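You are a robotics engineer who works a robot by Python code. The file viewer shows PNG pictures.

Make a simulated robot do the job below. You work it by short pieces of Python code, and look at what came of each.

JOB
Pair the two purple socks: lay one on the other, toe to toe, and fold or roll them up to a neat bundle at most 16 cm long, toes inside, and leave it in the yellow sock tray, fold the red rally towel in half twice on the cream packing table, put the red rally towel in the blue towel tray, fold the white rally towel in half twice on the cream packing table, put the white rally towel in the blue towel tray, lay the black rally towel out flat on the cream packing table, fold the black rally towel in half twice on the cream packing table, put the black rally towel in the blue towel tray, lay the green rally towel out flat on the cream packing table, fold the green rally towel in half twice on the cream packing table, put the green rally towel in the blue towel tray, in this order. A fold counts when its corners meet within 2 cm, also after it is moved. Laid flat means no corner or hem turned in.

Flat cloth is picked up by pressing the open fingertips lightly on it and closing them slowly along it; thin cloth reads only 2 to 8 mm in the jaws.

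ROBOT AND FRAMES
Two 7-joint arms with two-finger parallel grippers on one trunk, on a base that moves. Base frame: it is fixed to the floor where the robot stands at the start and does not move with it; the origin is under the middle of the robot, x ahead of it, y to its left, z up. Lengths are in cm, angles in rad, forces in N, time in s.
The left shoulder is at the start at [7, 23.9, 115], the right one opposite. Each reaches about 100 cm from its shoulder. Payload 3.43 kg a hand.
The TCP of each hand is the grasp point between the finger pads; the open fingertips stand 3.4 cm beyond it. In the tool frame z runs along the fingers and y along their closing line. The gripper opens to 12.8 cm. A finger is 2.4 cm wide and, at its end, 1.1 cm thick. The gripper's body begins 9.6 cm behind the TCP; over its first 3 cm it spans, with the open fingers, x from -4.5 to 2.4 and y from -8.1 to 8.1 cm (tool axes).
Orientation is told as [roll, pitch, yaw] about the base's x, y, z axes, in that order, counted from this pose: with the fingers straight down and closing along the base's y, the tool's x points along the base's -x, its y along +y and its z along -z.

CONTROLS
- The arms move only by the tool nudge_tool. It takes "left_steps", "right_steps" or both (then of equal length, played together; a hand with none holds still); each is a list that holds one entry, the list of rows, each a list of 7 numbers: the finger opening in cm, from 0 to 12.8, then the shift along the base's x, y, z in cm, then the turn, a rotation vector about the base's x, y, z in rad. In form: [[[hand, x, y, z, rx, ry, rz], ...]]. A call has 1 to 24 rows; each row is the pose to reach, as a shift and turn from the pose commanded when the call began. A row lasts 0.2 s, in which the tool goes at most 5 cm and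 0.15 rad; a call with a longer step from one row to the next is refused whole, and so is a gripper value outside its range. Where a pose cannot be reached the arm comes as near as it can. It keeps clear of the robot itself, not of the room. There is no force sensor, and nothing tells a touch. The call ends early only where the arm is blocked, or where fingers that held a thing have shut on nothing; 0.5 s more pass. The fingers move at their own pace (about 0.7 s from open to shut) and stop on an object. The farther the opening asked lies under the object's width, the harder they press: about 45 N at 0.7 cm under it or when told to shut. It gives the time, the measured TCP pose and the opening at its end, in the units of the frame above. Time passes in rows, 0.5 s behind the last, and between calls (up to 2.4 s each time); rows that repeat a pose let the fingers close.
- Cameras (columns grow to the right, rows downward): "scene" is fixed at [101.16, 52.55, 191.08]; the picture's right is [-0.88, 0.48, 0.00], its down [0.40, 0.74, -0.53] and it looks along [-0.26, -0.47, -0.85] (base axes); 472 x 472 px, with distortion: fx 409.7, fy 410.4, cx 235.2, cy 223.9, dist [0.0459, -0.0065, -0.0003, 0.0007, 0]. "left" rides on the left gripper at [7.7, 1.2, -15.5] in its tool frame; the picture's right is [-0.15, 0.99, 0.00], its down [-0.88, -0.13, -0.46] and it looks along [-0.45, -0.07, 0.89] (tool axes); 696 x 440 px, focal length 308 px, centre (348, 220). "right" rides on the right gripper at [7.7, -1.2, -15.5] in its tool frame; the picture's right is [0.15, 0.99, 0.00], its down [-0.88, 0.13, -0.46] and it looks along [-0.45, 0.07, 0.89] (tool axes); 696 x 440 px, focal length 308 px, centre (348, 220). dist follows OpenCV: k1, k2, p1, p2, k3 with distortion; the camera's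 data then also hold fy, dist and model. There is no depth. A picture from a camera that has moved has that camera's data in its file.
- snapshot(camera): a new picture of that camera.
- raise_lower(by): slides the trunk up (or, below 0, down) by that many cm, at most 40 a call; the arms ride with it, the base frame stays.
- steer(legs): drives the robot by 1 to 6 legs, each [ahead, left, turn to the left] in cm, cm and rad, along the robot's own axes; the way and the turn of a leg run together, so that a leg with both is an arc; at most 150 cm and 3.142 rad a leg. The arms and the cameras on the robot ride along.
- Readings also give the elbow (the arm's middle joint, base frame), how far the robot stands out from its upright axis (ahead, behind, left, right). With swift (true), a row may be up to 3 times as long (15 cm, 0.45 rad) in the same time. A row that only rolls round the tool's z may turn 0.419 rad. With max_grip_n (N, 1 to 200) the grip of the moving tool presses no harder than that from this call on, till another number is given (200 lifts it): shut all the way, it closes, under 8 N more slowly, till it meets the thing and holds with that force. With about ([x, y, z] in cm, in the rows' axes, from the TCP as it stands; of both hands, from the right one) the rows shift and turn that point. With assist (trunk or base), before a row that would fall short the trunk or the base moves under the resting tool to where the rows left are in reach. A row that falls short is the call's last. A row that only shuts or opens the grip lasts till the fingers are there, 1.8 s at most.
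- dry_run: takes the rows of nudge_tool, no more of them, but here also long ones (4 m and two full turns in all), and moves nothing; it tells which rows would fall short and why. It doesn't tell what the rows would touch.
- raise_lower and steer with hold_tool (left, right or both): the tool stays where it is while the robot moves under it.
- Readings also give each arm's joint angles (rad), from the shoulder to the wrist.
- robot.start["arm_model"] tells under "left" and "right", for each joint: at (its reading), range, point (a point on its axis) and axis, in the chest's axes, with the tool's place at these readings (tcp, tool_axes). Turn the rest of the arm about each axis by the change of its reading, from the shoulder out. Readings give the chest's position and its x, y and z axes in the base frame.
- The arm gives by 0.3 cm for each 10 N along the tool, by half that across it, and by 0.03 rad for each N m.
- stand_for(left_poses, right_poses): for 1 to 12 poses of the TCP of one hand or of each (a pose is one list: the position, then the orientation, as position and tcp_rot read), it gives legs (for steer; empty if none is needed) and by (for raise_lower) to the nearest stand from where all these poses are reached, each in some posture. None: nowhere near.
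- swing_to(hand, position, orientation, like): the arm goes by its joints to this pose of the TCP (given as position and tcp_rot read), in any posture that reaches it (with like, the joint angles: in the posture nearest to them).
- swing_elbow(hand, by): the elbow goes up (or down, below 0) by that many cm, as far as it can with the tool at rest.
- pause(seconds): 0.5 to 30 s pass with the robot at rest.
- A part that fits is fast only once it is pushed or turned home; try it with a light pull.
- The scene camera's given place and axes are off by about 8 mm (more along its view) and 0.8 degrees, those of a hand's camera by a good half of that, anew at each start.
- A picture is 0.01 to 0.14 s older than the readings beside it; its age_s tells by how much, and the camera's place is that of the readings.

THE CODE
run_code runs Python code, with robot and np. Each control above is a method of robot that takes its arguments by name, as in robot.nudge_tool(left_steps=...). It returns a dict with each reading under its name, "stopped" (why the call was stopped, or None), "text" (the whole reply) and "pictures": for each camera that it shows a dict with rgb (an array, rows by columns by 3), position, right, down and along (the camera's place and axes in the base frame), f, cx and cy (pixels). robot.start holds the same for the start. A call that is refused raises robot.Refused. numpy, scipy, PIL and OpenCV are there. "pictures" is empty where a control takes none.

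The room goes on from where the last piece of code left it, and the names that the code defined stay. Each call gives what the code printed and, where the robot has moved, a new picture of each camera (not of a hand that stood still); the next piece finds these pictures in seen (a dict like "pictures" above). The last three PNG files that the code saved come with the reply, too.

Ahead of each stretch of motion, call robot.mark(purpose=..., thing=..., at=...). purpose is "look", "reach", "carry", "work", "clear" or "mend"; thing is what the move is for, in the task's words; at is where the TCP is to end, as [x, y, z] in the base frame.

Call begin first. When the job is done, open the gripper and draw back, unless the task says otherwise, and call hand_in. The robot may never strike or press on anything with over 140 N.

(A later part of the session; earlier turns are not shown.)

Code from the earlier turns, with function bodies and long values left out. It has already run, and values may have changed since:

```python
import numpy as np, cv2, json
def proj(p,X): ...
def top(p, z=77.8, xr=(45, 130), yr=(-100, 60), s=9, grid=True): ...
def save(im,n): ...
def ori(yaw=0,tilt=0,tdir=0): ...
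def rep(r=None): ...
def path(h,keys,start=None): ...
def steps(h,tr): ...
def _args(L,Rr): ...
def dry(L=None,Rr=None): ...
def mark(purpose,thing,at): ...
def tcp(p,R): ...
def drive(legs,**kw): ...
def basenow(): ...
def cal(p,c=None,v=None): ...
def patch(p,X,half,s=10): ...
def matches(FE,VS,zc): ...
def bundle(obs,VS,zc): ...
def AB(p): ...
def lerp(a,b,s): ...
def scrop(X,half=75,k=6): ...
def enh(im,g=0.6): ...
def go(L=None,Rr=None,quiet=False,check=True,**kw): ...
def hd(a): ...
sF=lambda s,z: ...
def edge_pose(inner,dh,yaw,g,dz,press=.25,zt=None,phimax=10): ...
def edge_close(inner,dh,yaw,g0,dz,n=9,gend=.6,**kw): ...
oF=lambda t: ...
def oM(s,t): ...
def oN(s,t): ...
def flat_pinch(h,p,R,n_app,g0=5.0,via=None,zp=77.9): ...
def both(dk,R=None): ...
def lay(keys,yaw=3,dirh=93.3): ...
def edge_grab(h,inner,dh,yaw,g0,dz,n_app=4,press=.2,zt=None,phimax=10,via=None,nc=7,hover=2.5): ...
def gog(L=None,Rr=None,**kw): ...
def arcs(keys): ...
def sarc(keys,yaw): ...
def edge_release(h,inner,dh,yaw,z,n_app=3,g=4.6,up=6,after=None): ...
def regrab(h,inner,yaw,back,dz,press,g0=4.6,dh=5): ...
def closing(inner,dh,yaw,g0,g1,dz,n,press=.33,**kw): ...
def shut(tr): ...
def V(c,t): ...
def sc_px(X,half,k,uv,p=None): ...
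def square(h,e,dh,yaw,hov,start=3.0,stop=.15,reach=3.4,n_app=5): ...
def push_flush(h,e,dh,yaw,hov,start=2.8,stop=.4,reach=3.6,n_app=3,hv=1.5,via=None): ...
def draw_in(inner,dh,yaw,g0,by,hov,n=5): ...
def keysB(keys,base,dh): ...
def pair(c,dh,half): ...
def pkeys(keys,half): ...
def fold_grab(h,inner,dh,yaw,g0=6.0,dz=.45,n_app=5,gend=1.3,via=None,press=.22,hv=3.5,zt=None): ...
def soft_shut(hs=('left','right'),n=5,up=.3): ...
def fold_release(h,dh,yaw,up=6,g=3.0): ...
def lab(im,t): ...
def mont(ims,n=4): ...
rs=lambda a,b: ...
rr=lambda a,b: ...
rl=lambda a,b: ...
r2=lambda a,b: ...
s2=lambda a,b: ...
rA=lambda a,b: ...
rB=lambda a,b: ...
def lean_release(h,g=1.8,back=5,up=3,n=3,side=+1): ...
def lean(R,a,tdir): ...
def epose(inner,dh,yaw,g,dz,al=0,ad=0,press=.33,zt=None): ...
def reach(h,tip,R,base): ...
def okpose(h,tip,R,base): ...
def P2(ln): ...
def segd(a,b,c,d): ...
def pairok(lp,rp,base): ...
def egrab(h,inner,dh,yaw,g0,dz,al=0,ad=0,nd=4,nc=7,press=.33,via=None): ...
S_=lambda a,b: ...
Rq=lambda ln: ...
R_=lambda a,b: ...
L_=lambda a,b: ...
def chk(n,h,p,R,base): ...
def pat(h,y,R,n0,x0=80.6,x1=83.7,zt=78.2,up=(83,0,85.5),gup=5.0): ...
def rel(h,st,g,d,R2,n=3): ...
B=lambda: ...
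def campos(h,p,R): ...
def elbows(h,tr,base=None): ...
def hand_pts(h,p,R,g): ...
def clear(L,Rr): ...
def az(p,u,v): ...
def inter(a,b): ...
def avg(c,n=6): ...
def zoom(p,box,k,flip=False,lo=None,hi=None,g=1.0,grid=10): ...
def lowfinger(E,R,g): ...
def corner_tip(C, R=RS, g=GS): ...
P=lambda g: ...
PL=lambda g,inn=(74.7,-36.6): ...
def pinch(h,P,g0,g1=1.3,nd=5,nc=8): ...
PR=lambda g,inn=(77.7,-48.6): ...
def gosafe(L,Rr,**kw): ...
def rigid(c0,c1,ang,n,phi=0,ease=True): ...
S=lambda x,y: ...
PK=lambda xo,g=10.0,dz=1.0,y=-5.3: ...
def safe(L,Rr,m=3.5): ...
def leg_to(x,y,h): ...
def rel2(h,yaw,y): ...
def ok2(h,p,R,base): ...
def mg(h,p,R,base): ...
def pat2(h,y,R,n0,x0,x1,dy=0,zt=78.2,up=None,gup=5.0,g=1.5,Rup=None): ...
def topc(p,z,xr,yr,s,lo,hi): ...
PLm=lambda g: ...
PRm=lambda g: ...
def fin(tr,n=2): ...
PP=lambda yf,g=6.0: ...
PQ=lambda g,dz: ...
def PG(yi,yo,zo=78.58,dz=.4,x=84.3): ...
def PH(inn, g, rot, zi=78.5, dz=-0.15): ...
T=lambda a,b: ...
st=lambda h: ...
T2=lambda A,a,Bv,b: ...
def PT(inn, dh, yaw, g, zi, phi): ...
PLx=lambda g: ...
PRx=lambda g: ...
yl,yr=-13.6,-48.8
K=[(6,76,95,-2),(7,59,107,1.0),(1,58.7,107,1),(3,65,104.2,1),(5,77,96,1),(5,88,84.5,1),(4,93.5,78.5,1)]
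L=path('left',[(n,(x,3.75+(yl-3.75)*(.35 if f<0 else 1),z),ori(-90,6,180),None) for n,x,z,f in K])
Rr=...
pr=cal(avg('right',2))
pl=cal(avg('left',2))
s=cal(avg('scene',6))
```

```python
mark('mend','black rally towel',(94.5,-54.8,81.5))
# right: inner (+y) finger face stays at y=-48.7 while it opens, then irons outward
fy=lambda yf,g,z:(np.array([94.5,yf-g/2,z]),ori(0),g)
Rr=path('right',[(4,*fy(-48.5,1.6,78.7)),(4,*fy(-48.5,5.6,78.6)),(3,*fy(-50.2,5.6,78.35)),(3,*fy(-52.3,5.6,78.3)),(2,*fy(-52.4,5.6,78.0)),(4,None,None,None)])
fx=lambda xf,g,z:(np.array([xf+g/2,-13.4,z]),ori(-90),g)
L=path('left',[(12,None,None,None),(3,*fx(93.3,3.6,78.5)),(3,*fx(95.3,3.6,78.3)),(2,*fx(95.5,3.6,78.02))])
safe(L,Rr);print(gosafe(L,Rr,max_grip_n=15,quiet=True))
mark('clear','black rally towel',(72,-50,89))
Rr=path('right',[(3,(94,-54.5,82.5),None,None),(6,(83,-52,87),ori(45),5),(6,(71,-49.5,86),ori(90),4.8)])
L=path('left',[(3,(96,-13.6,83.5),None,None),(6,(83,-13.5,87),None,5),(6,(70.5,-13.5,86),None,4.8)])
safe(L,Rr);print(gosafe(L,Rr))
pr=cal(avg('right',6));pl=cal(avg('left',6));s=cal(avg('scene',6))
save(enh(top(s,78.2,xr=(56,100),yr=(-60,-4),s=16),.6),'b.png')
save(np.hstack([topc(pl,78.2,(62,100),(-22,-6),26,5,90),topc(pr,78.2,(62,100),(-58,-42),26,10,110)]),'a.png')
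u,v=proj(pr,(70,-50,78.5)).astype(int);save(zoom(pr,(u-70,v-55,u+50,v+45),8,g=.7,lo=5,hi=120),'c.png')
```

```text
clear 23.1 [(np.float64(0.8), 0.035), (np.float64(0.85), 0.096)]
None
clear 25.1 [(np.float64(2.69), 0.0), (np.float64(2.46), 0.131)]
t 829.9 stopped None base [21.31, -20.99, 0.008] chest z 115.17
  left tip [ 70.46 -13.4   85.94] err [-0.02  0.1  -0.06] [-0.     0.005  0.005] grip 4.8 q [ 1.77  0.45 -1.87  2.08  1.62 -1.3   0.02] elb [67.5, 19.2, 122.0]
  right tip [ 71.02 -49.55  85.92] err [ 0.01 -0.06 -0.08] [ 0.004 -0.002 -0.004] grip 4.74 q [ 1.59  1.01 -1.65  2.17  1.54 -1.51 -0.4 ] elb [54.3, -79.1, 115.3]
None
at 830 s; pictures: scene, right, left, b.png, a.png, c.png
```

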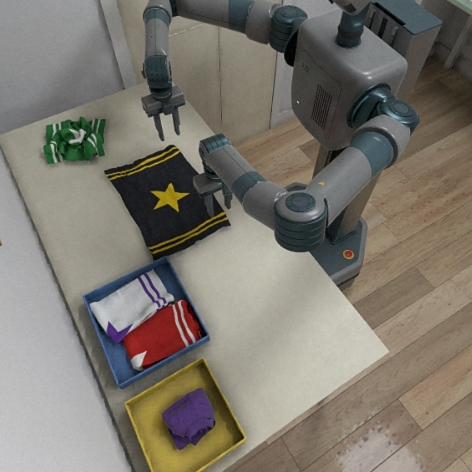

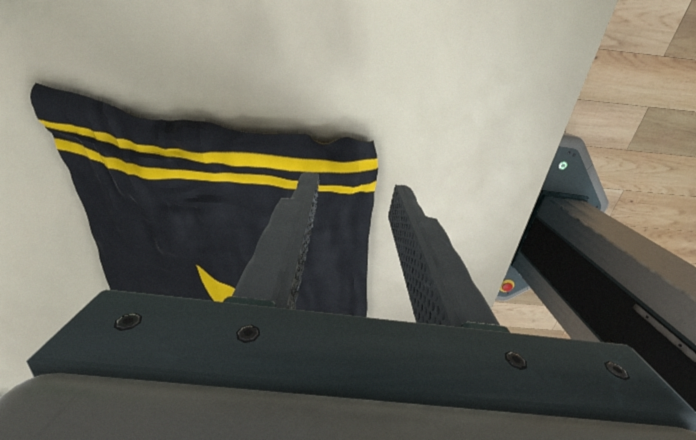

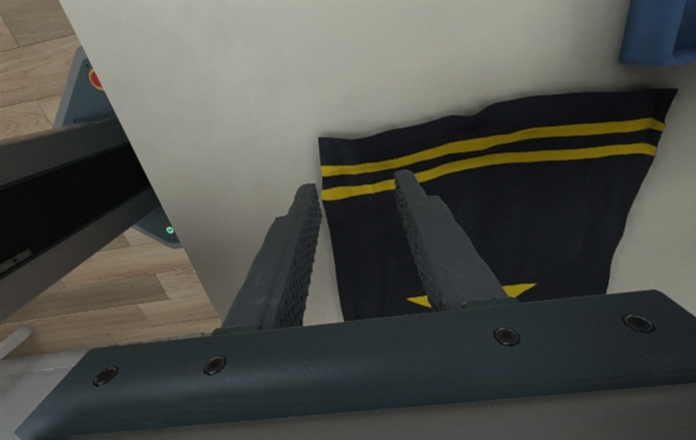

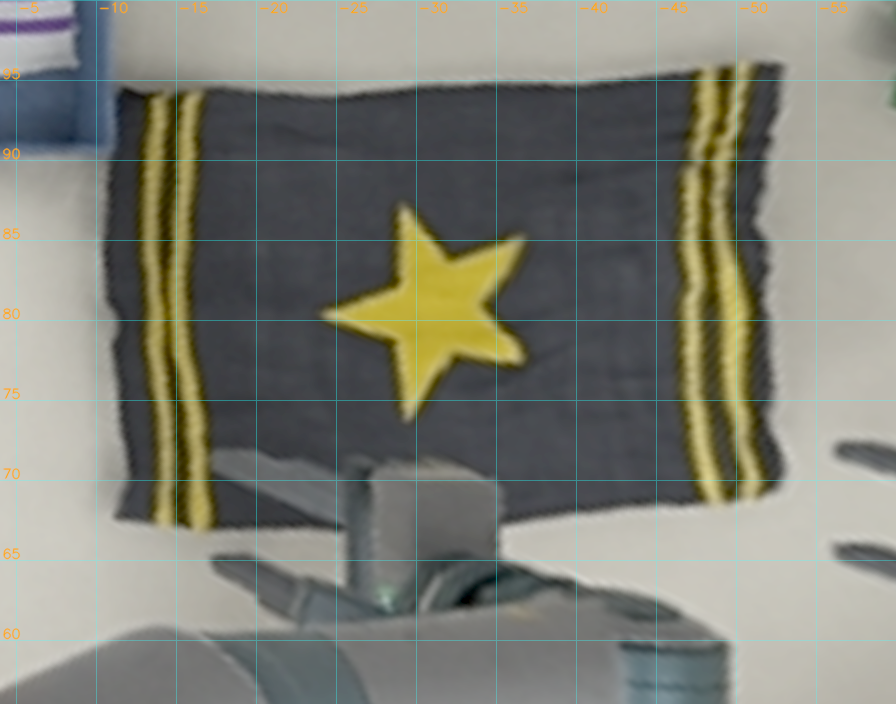

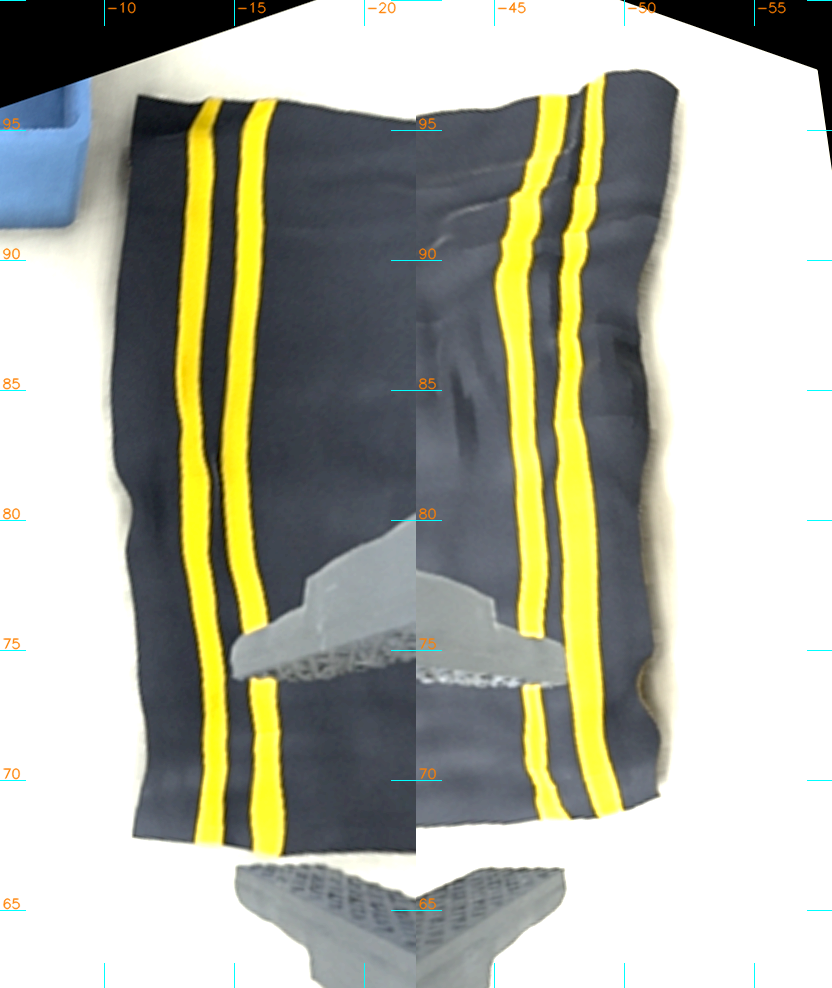

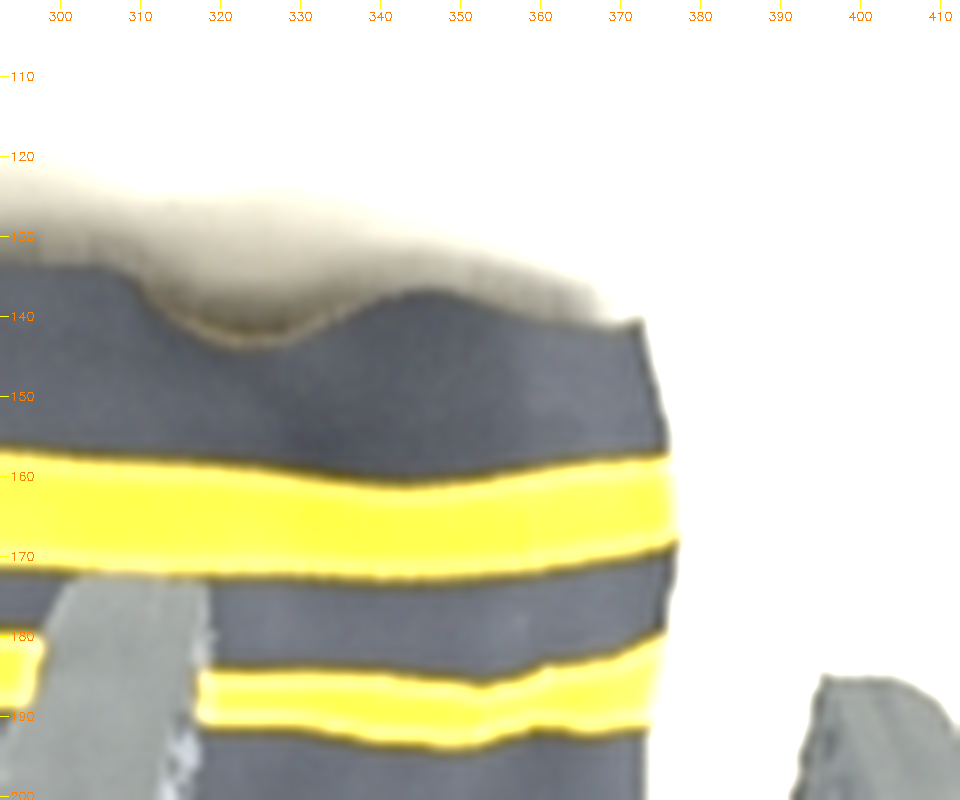

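```python
import linecache
pr=cal(avg('right',6));pl=cal(avg('left',6));s=cal(avg('scene',8))
save(np.hstack([topc(pl,78.2,(62,100),(-32,-6),24,5,90),topc(pr,78.2,(62,100),(-58,-32),24,10,110)]),'a.png')
save(enh(top(s,78.2,xr=(55,122),yr=(-95,-2),s=10),.6),'b.png')
save(np.hstack([enh(pl['rgb'],.6),enh(pr['rgb'],.6)]),'c.png')
rep()
```

```text
t 829.9 stopped None base [21.31, -20.99, 0.008] chest z 115.17
  left tip [ 70.46 -13.4   85.94] err [-0.02  0.1  -0.06] [-0.     0.005  0.005] grip 4.8 q [ 1.77  0.45 -1.87  2.08  1.62 -1.3   0.02] elb [67.5, 19.2, 122.0]
  right tip [ 71.02 -49.55  85.92] err [ 0.01 -0.06 -0.08] [ 0.004 -0.002 -0.004] grip 4.74 q [ 1.59  1.01 -1.65  2.17  1.54 -1.51 -0.4 ] elb [54.3, -79.1, 115.3]
at 830 s; pictures: a.png, b.png, c.png
```

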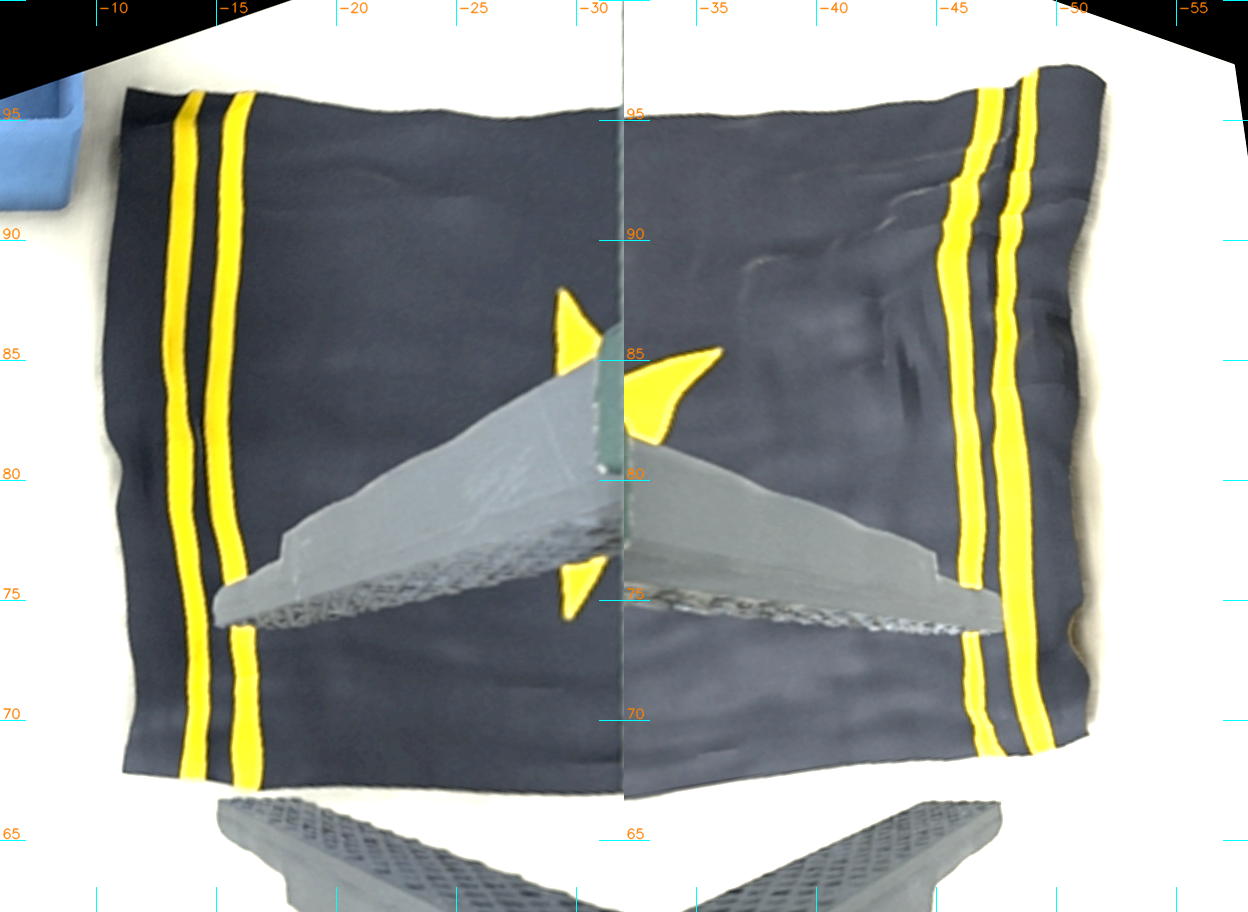

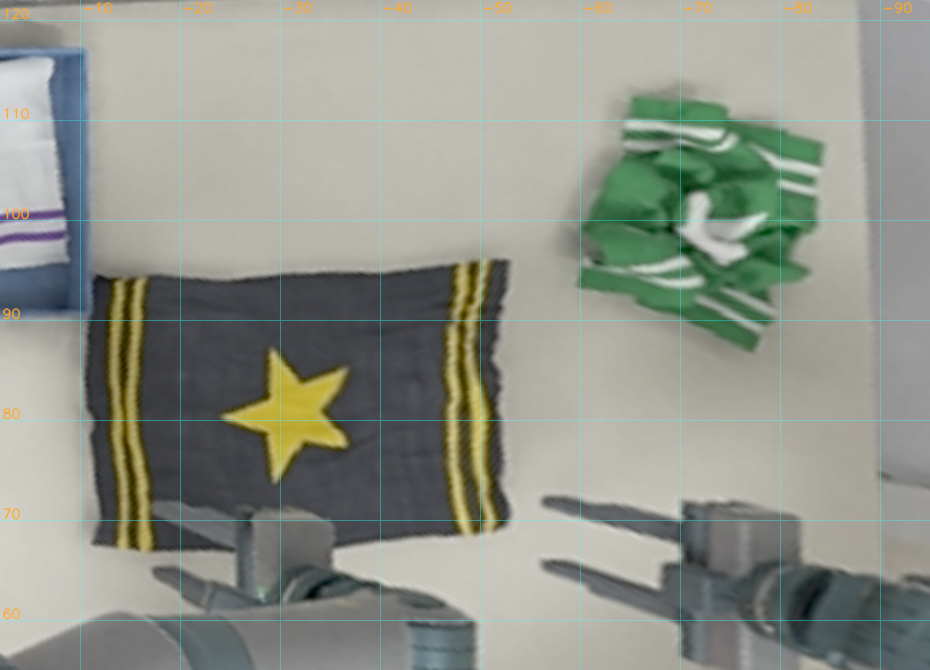

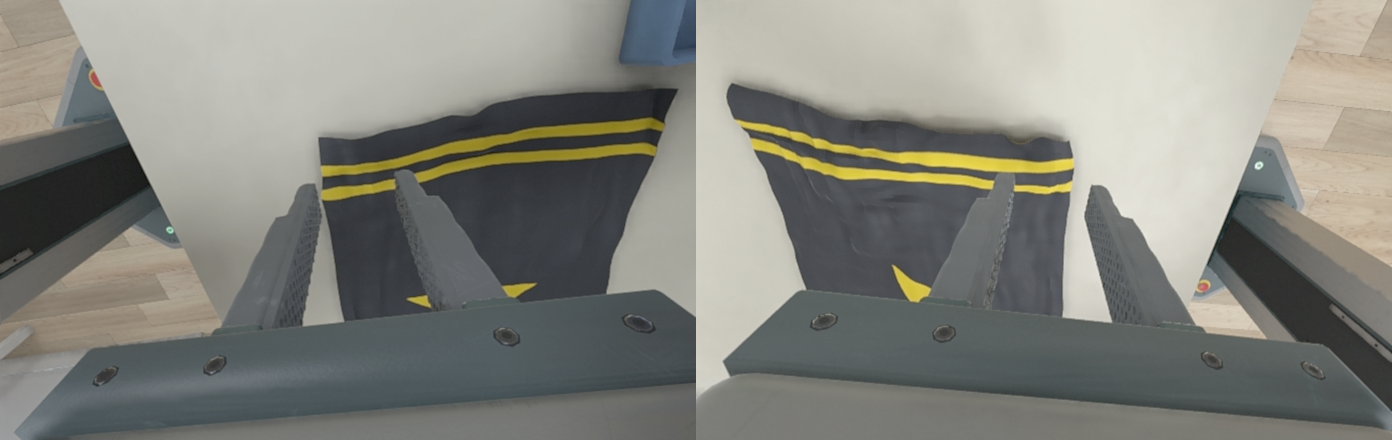

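```python
mark('reach','black rally towel',(70.2,-13.7,81.3))
L=egrab('left',(70.45,-13.7),0,-90,4.8,.1,nd=5);Rr=egrab('right',(71.55,-48.9),0,90,4.8,.1,nd=5)
safe(L,Rr);go(L,Rr,max_grip_n=20)
pr=cal(avg('right',3));pl=cal(avg('left',3))
save(np.hstack([zoom(pl,(290,110,450,250),4,g=.6),zoom(pr,(260,110,420,250),4,g=.6)]),'a.png')
```

```text
clear 26.2 [(np.float64(1.73), 0.015), (np.float64(1.7), 0.015)]
t 834.0 stopped None base [21.31, -20.99, 0.008] chest z 115.22
  left tip [ 70.1  -13.66  78.15] err [-0.04  0.03  0.09] [0.003 0.003 0.005] grip 0.21 q [ 1.65  0.42 -1.96  2.1   1.39 -1.24  0.13] elb [68.5, 18.0, 117.1]
  right tip [ 71.26 -48.87  78.14] err [-0.01  0.02  0.08] [ 0.003 -0.006 -0.004] grip 0.24 q [ 1.45  1.   -1.72  2.18  1.31 -1.38 -0.34] elb [54.6, -78.7, 111.6]
at 834 s; pictures: scene, right, left, a.png
```

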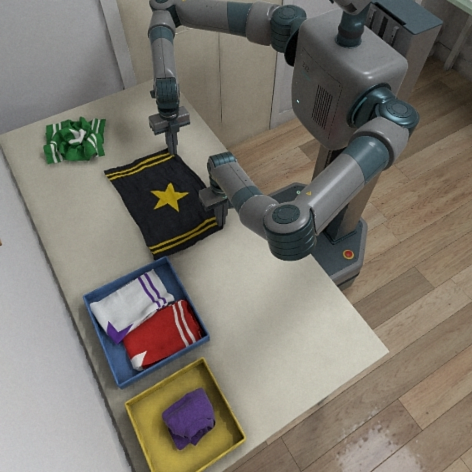

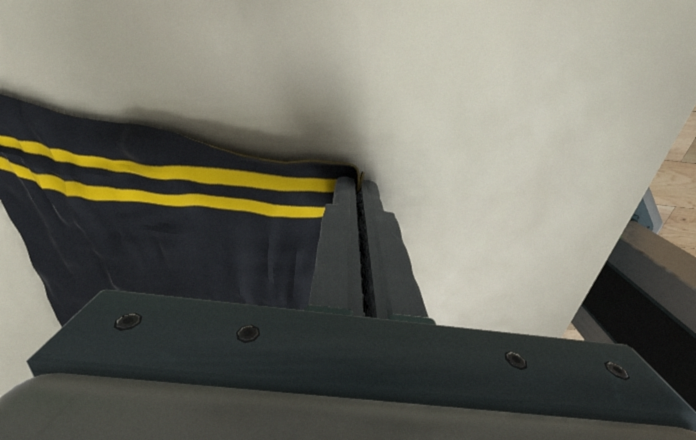

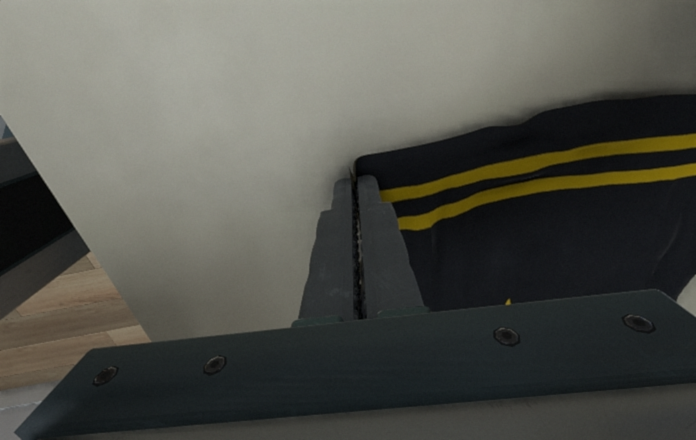

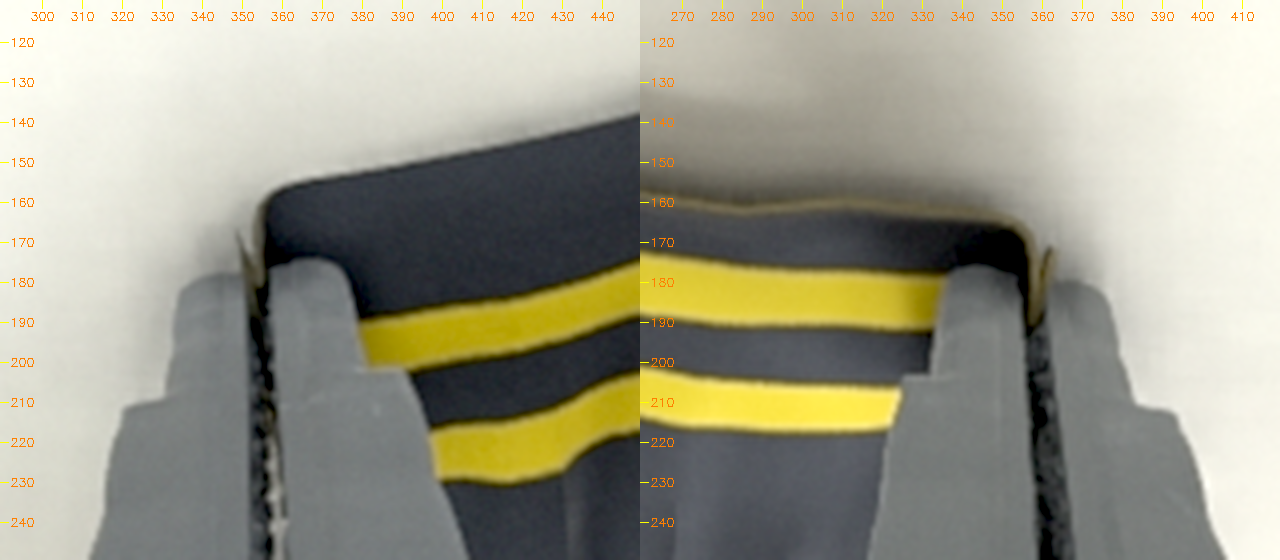

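```python
mark('work','black rally towel',(59.7,-49.1,90.3))
L=path('left',[(3,(68,-13.6,80.3),ori(-90,2,180),None),(5,(62.5,-13.5,84.3),ori(-90,9,180),None),(4,(58.8,-13.5,87),ori(-90,15,180),None)])
Rr=path('right',[(3,(68.3,-49.0,80.3),ori(90,2,180),None),(5,(62.5,-49.1,84.3),ori(90,9,180),None),(4,(58.8,-49.1,87),ori(90,15,180),None)])
safe(L,Rr);print(gosafe(L,Rr,max_grip_n=20))
pr=cal(avg('right',4));pl=cal(avg('left',4));s=cal(avg('scene',6))
save(np.hstack([topc(pl,78.2,(58,86),(-28,-6),30,5,90),topc(pr,78.2,(58,86),(-56,-34),30,10,110)]),'a.png')
save(enh(top(s,78.2,xr=(52,95),yr=(-62,-4),s=16),.6),'b.png')
```

```text
clear 26.3 [(np.float64(1.37), 0.031), (np.float64(1.4), 0.031)]
t 836.9 stopped None base [21.31, -20.99, 0.008] chest z 115.2
  left tip [ 58.78 -13.44  86.96] err [ 0.    0.06 -0.04] [0.002 0.005 0.004] grip 0.21 q [ 1.74  0.46 -1.83  2.22  1.85 -1.3   0.1 ] elb [67.5, 19.5, 121.1]
  right tip [ 58.76 -49.19  87.  ] err [-0.03 -0.11 -0.  ] [ 0.005  0.002 -0.004] grip 0.24 q [ 1.59  1.06 -1.66  2.33  1.78 -1.58 -0.3 ] elb [52.5, -80.4, 115.4]
None
at 837 s; pictures: scene, right, left, a.png, b.png
```

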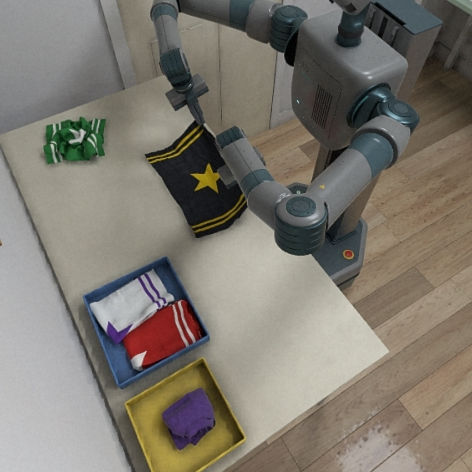

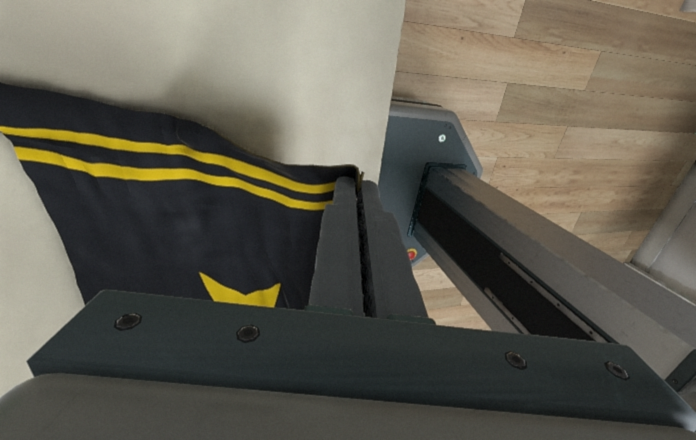

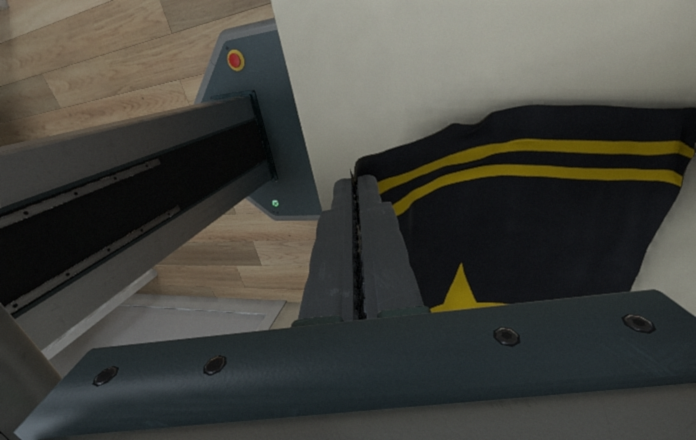

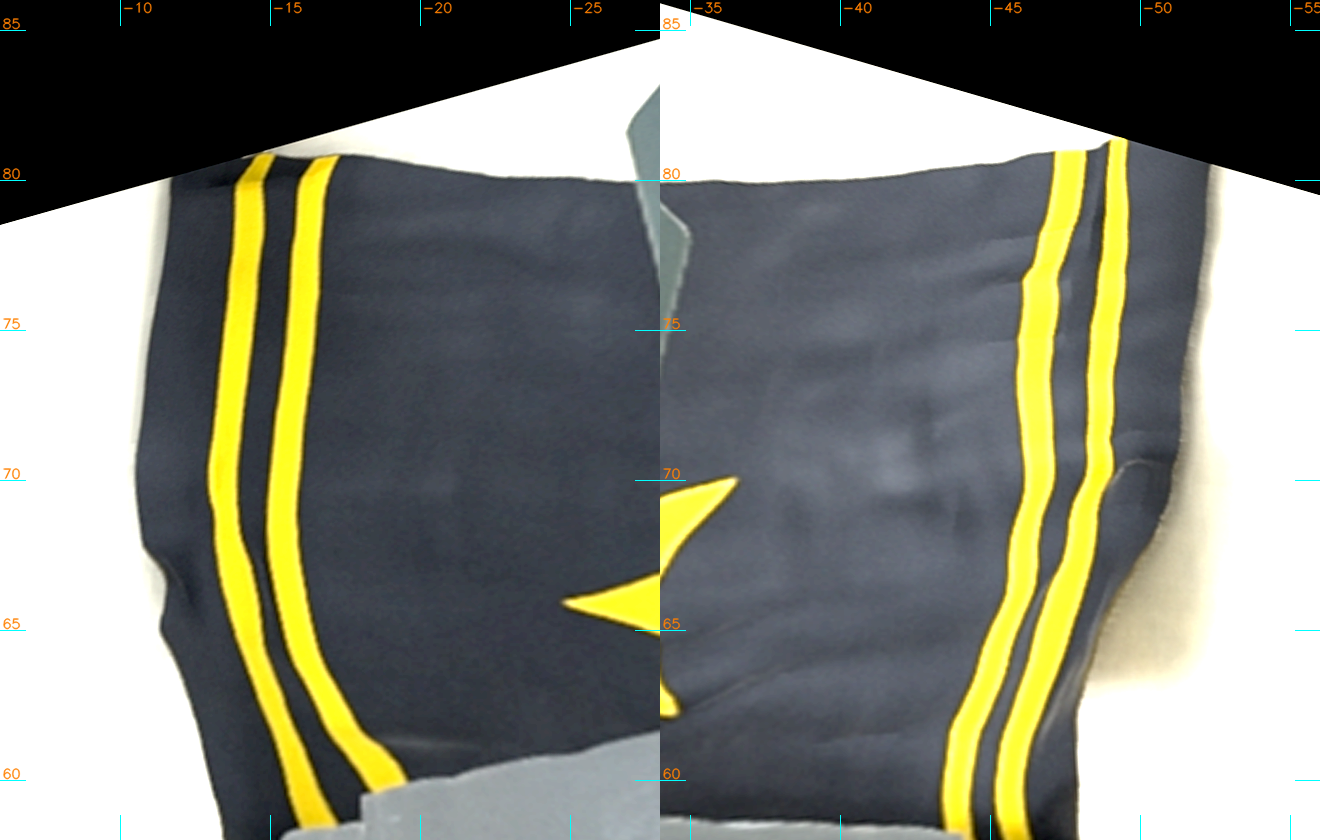

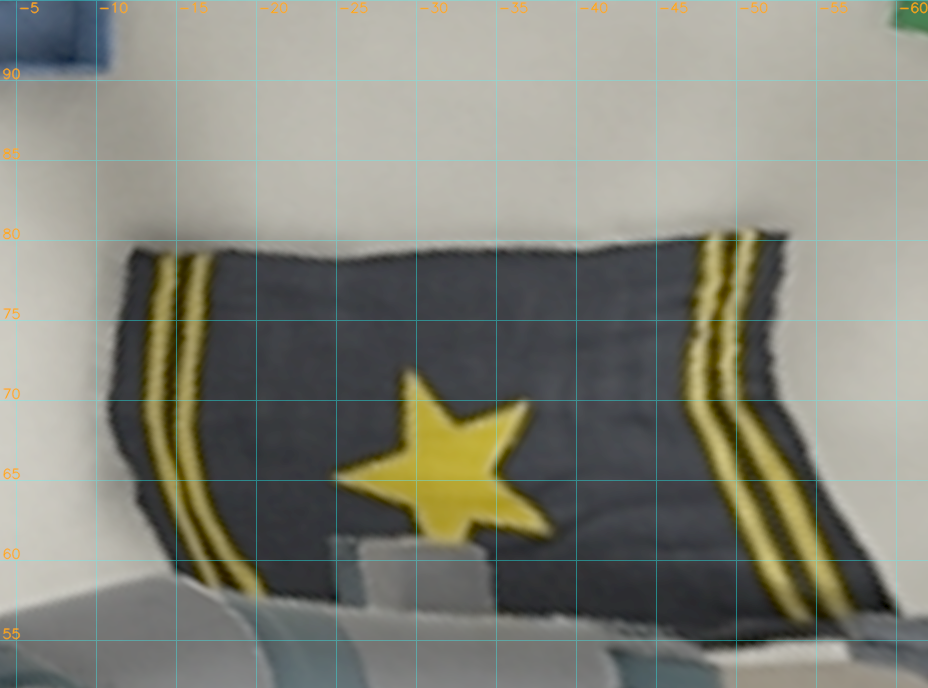

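```python
mark('work','black rally towel',(76.6,-48.9,82.9))
K=[(4,64.1,88.6,19),(4,69.1,85.1,26),(5,74.5,80.1,35)]
L=path('left',[(n,(x,y,z),ori(-90,a,180),None) for (n,x,z,a),y in zip(K,(-13.5,-13.55,-13.7))])
Rr=path('right',[(n,(x+.2,y,z),ori(90,a,180),None) for (n,x,z,a),y in zip(K,(-49.1,-49.05,-49.0))])
safe(L,Rr);print(gosafe(L,Rr,max_grip_n=20))
pr=cal(avg('right',4));pl=cal(avg('left',4));s=cal(avg('scene',6))
save(np.hstack([topc(pl,78.3,(62,86),(-24,-8),36,5,90),topc(pr,78.3,(62,86),(-56,-40),36,10,110)]),'a.png')
save(enh(top(s,78.2,xr=(58,90),yr=(-62,-5),s=16),.6),'b.png')
save(np.hstack([zoom(pl,(260,100,470,260),3,g=.6),zoom(pr,(240,100,450,260),3,g=.6)]),'c.png')
```

```text
clear 26.3 [(np.float64(1.79), 0.031), (np.float64(1.78), 0.031)]
t 841.1 stopped None base [21.31, -20.99, 0.008] chest z 115.19
  left tip [ 74.55 -13.69  80.06] err [ 0.05  0.01 -0.05] [0.004 0.    0.004] grip 0.21 q [ 1.51  0.28 -1.83  1.31  2.1  -1.62 -0.6 ] elb [70.0, 12.3, 111.9]
  right tip [ 74.65 -49.    80.09] err [-0.06 -0.01 -0.01] [ 0.002 -0.004 -0.004] grip 0.24 q [ 1.46  0.69 -1.73  1.42  1.93 -1.78 -0.82] elb [63.6, -69.1, 110.8]
None
at 841 s; pictures: scene, right, left, a.png, b.png, c.png
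```

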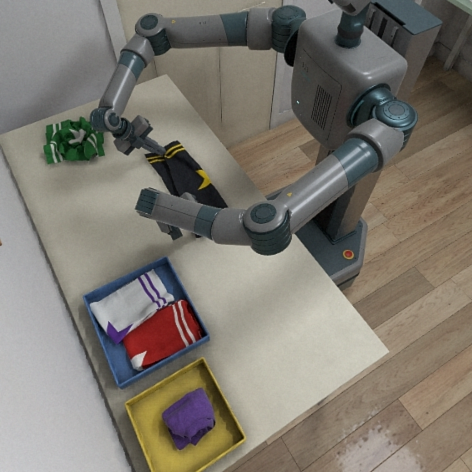

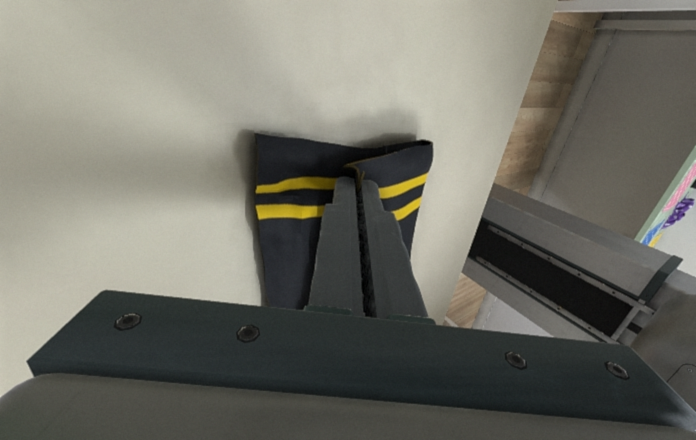

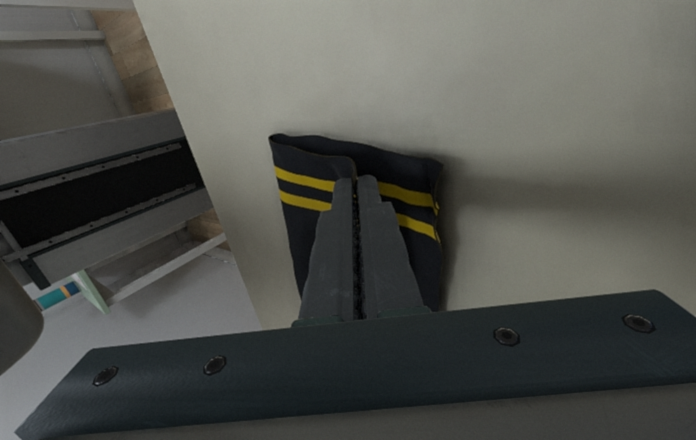

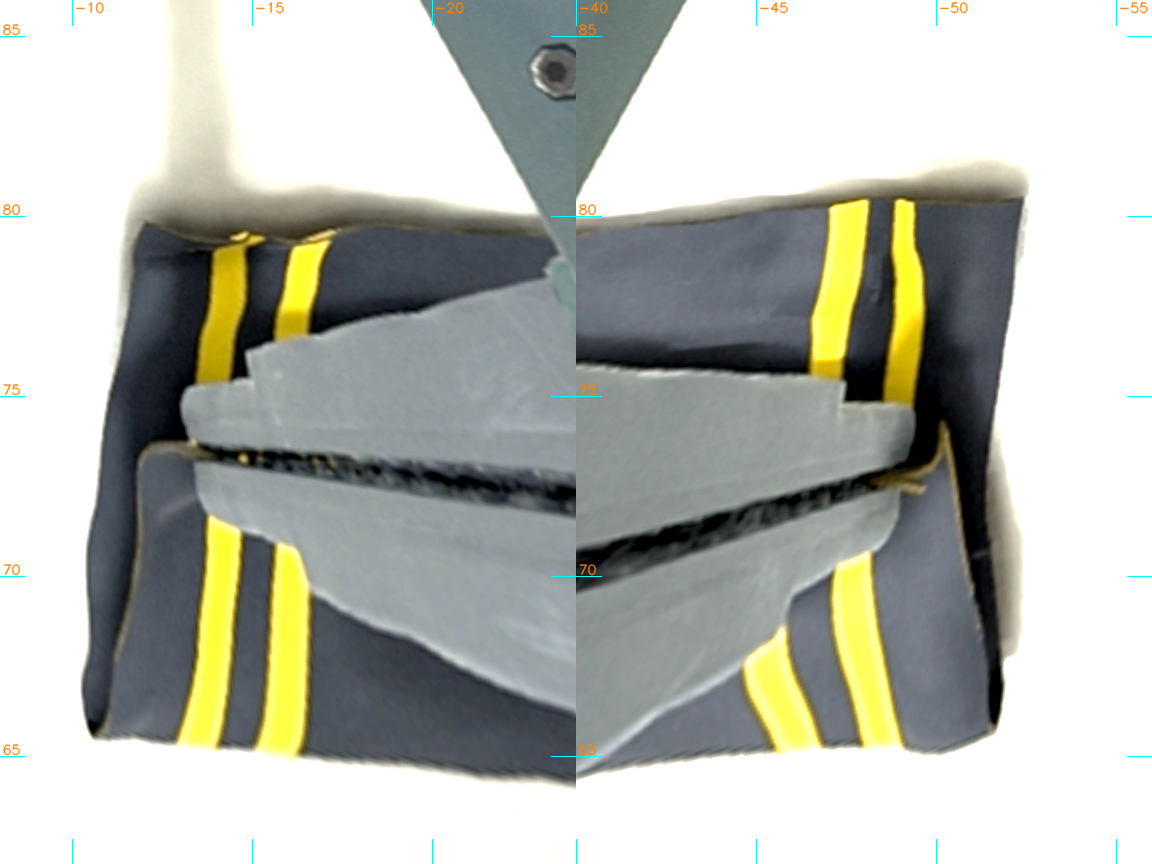

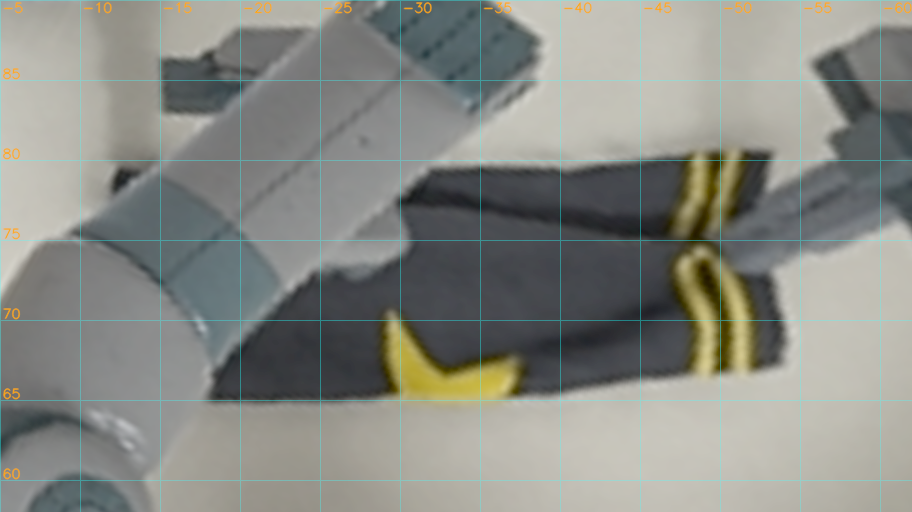

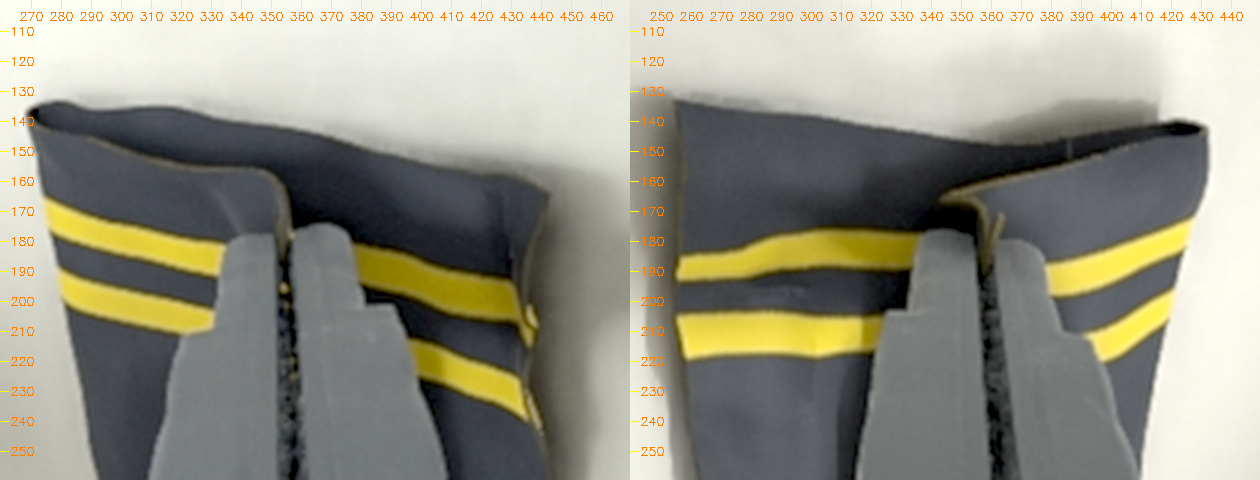

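```python
mark('work','black rally towel',(79.6,-49.3,82.4))
L=path('left',[(4,(77.1,-14.15,79.6),ori(-90,37,180),None)])
Rr=path('right',[(4,(77.6,-49.4,79.65),ori(90,37,180),None)])
print(gosafe(L,Rr,max_grip_n=20,quiet=True))
mark('clear','black rally towel',(79.5,-49.5,90))
L=path('left',lean_release('left',g=2.4,back=4,up=2.5)+[(4,(78.5,-14.3,86.5),ori(-100,14,180),5.0)])
Rr=path('right',lean_release('right',g=2.4,back=4,up=2.5)+[(4,(78.5,-49.3,86.5),ori(80,14,180),5.0)])
safe(L,Rr);print(gosafe(L,Rr))
pr=cal(avg('right',4));pl=cal(avg('left',4));s=cal(avg('scene',6))
save(np.hstack([topc(pl,78.4,(62,86),(-25,-8),36,5,90),topc(pr,78.4,(62,86),(-56,-39),36,10,110)]),'a.png')
save(enh(top(s,78.3,xr=(58,90),yr=(-62,-5),s=16),.6),'b.png')
save(np.hstack([zoom(pl,(260,80,470,240),3,g=.6),zoom(pr,(240,80,450,240),3,g=.6)]),'c.png')
```

```text
None
clear 25.5 [(np.float64(2.03), 0.109), (np.float64(2.04), 0.109)]
t 846.1 stopped None base [21.31, -20.99, 0.008] chest z 115.03
  left tip [ 78.47 -14.22  86.38] err [-0.02  0.09 -0.12] [-0.001  0.004  0.007] grip 5.01 q [ 1.67  0.36 -1.79  1.58  1.9  -1.48 -0.58] elb [69.2, 15.5, 118.6]
  right tip [ 78.45 -49.37  86.5 ] err [-0.04 -0.09  0.  ] [0.005 0.001 0.002] grip 5.04 q [ 1.69  0.8  -1.8   1.69  1.82 -1.57 -0.53] elb [60.8, -72.99, 118.1]
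None
at 846 s; pictures: scene, right, left, a.png, b.png, c.png
```

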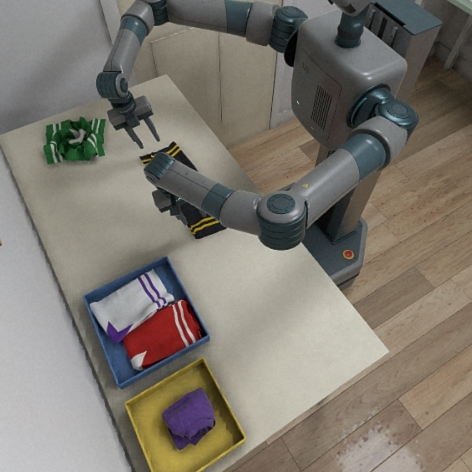

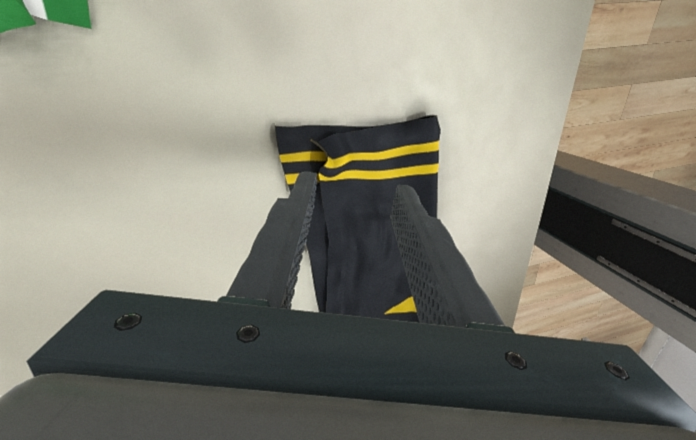

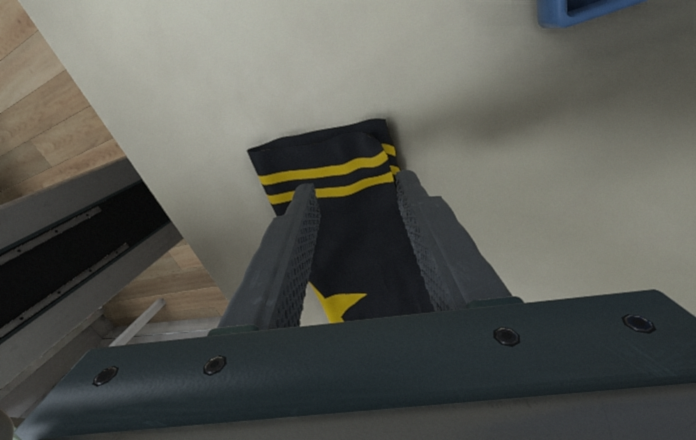

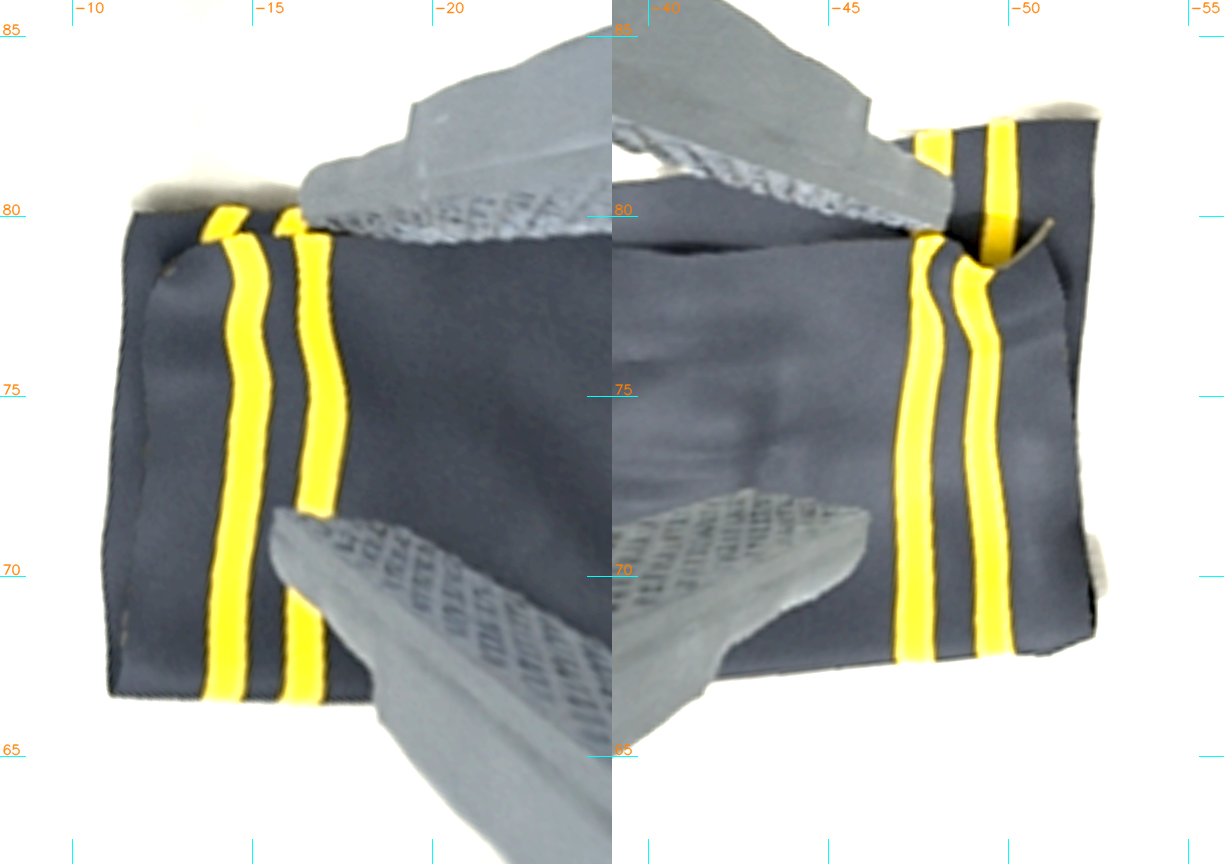

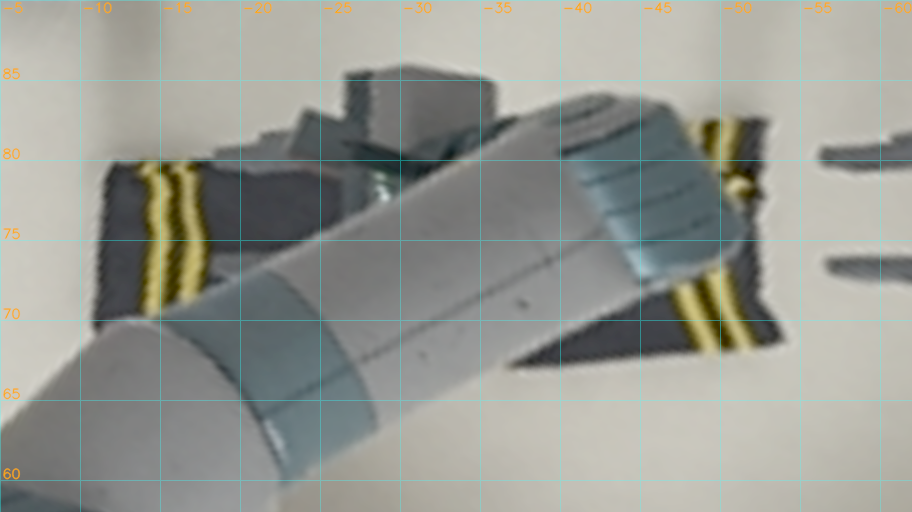

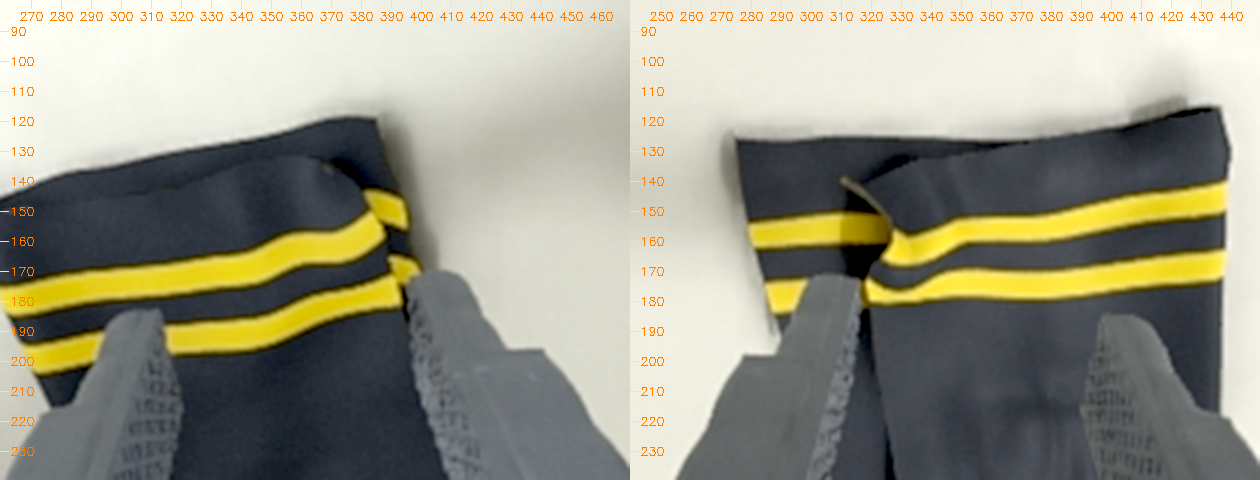

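```python
mark('mend','black rally towel',(77.2,-49.6,82.4))
P=lambda g:PT((77.4,-49.6),180,90,g,78.9,10)
p0,R0,_=P(4.2)
Rr=path('right',[(6,p0+[0,0,3],R0,4.2),(4,p0,R0,4.2)])+[P(g) for g in np.linspace(4.2,.6,8)[1:]]
Rr=fin(Rr)
L=pat2('left',-14.2,ori(-180),9,75.6,79.0,.5,up=(78.3,-13.5,84.5),gup=5.4)
Rr+= [Rr[-1]]*(len(L)-len(Rr))
print(len(L),len(Rr));safe(L,Rr);print(gosafe(L,Rr,max_grip_n=20))
pr=cal(avg('right',4));pl=cal(avg('left',4))
save(np.hstack([topc(pl,78.4,(62,86),(-25,-8),36,5,90),topc(pr,78.4,(62,86),(-56,-39),36,10,110)]),'a.png')
save(np.hstack([zoom(pl,(260,80,470,240),3,g=.6),zoom(pr,(240,80,450,240),3,g=.6)]),'c.png')
```

```text
23 23
clear 20.9 [(np.float64(2.61), 0.157), (np.float64(0.77), 0.076)]
Traceback (most recent call last):
  File "code295", line 8, in <module>
    print(len(L),len(Rr));safe(L,Rr);print(gosafe(L,Rr,max_grip_n=20))
                                           ~~~~~~^^^^^^^^^^^^^^^^^^^^
  File "code192", line 10, in gosafe
    try: go(L,Rr,**kw);return None
         ~~^^^^^^^^^^^
  File "code19", line 5, in go
    a,b=steps(h,t);assert kw.get('swift') or (a<=5 and b<=.15),(h,a,b)
                          ^^^^^^^^^^^^^^^^^^^^^^^^^^^^^^^^^^^^
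AssertionError: ('left', np.float64(2.61), 0.157)
at 846 s; pictures: none, as the robot has not moved
```

```python
L=pat2('left',-14.2,ori(-180),10,75.6,79.0,.5,up=(78.3,-13.5,84.5),gup=5.4)
Rr+= [Rr[-1]]*(len(L)-len(Rr))
print(len(L),len(Rr));safe(L,Rr);print(gosafe(L,Rr,max_grip_n=20))
pr=cal(avg('right',4));pl=cal(avg('left',4))
save(np.hstack([topc(pl,78.4,(62,86),(-25,-8),36,5,90),topc(pr,78.4,(62,86),(-56,-39),36,10,110)]),'a.png')
save(np.hstack([zoom(pl,(260,80,470,240),3,g=.6),zoom(pr,(240,80,450,240),3,g=.6)]),'c.png')
```

```text
24 24
clear 21.0 [(np.float64(2.61), 0.141), (np.float64(0.77), 0.076)]
t 851.5 stopped None base [21.3, -20.99, 0.008] chest z 114.9
  left tip [ 78.31 -13.43  84.41] err [ 0.02  0.06 -0.09] [0.003 0.003 0.007] grip 5.43 q [ 1.67  0.43 -1.79  1.82  1.61 -1.38 -1.76] elb [68.3, 18.4, 118.1]
  right tip [ 77.66 -49.74  79.39] err [-0.06 -0.15 -0.05] [ 0.002 -0.005  0.002] grip 0.18 q [ 1.6   0.96 -1.87  2.08  1.27 -1.25 -0.38] elb [55.8, -77.9, 114.8]
None
at 852 s; pictures: scene, right, left, a.png, c.png
```

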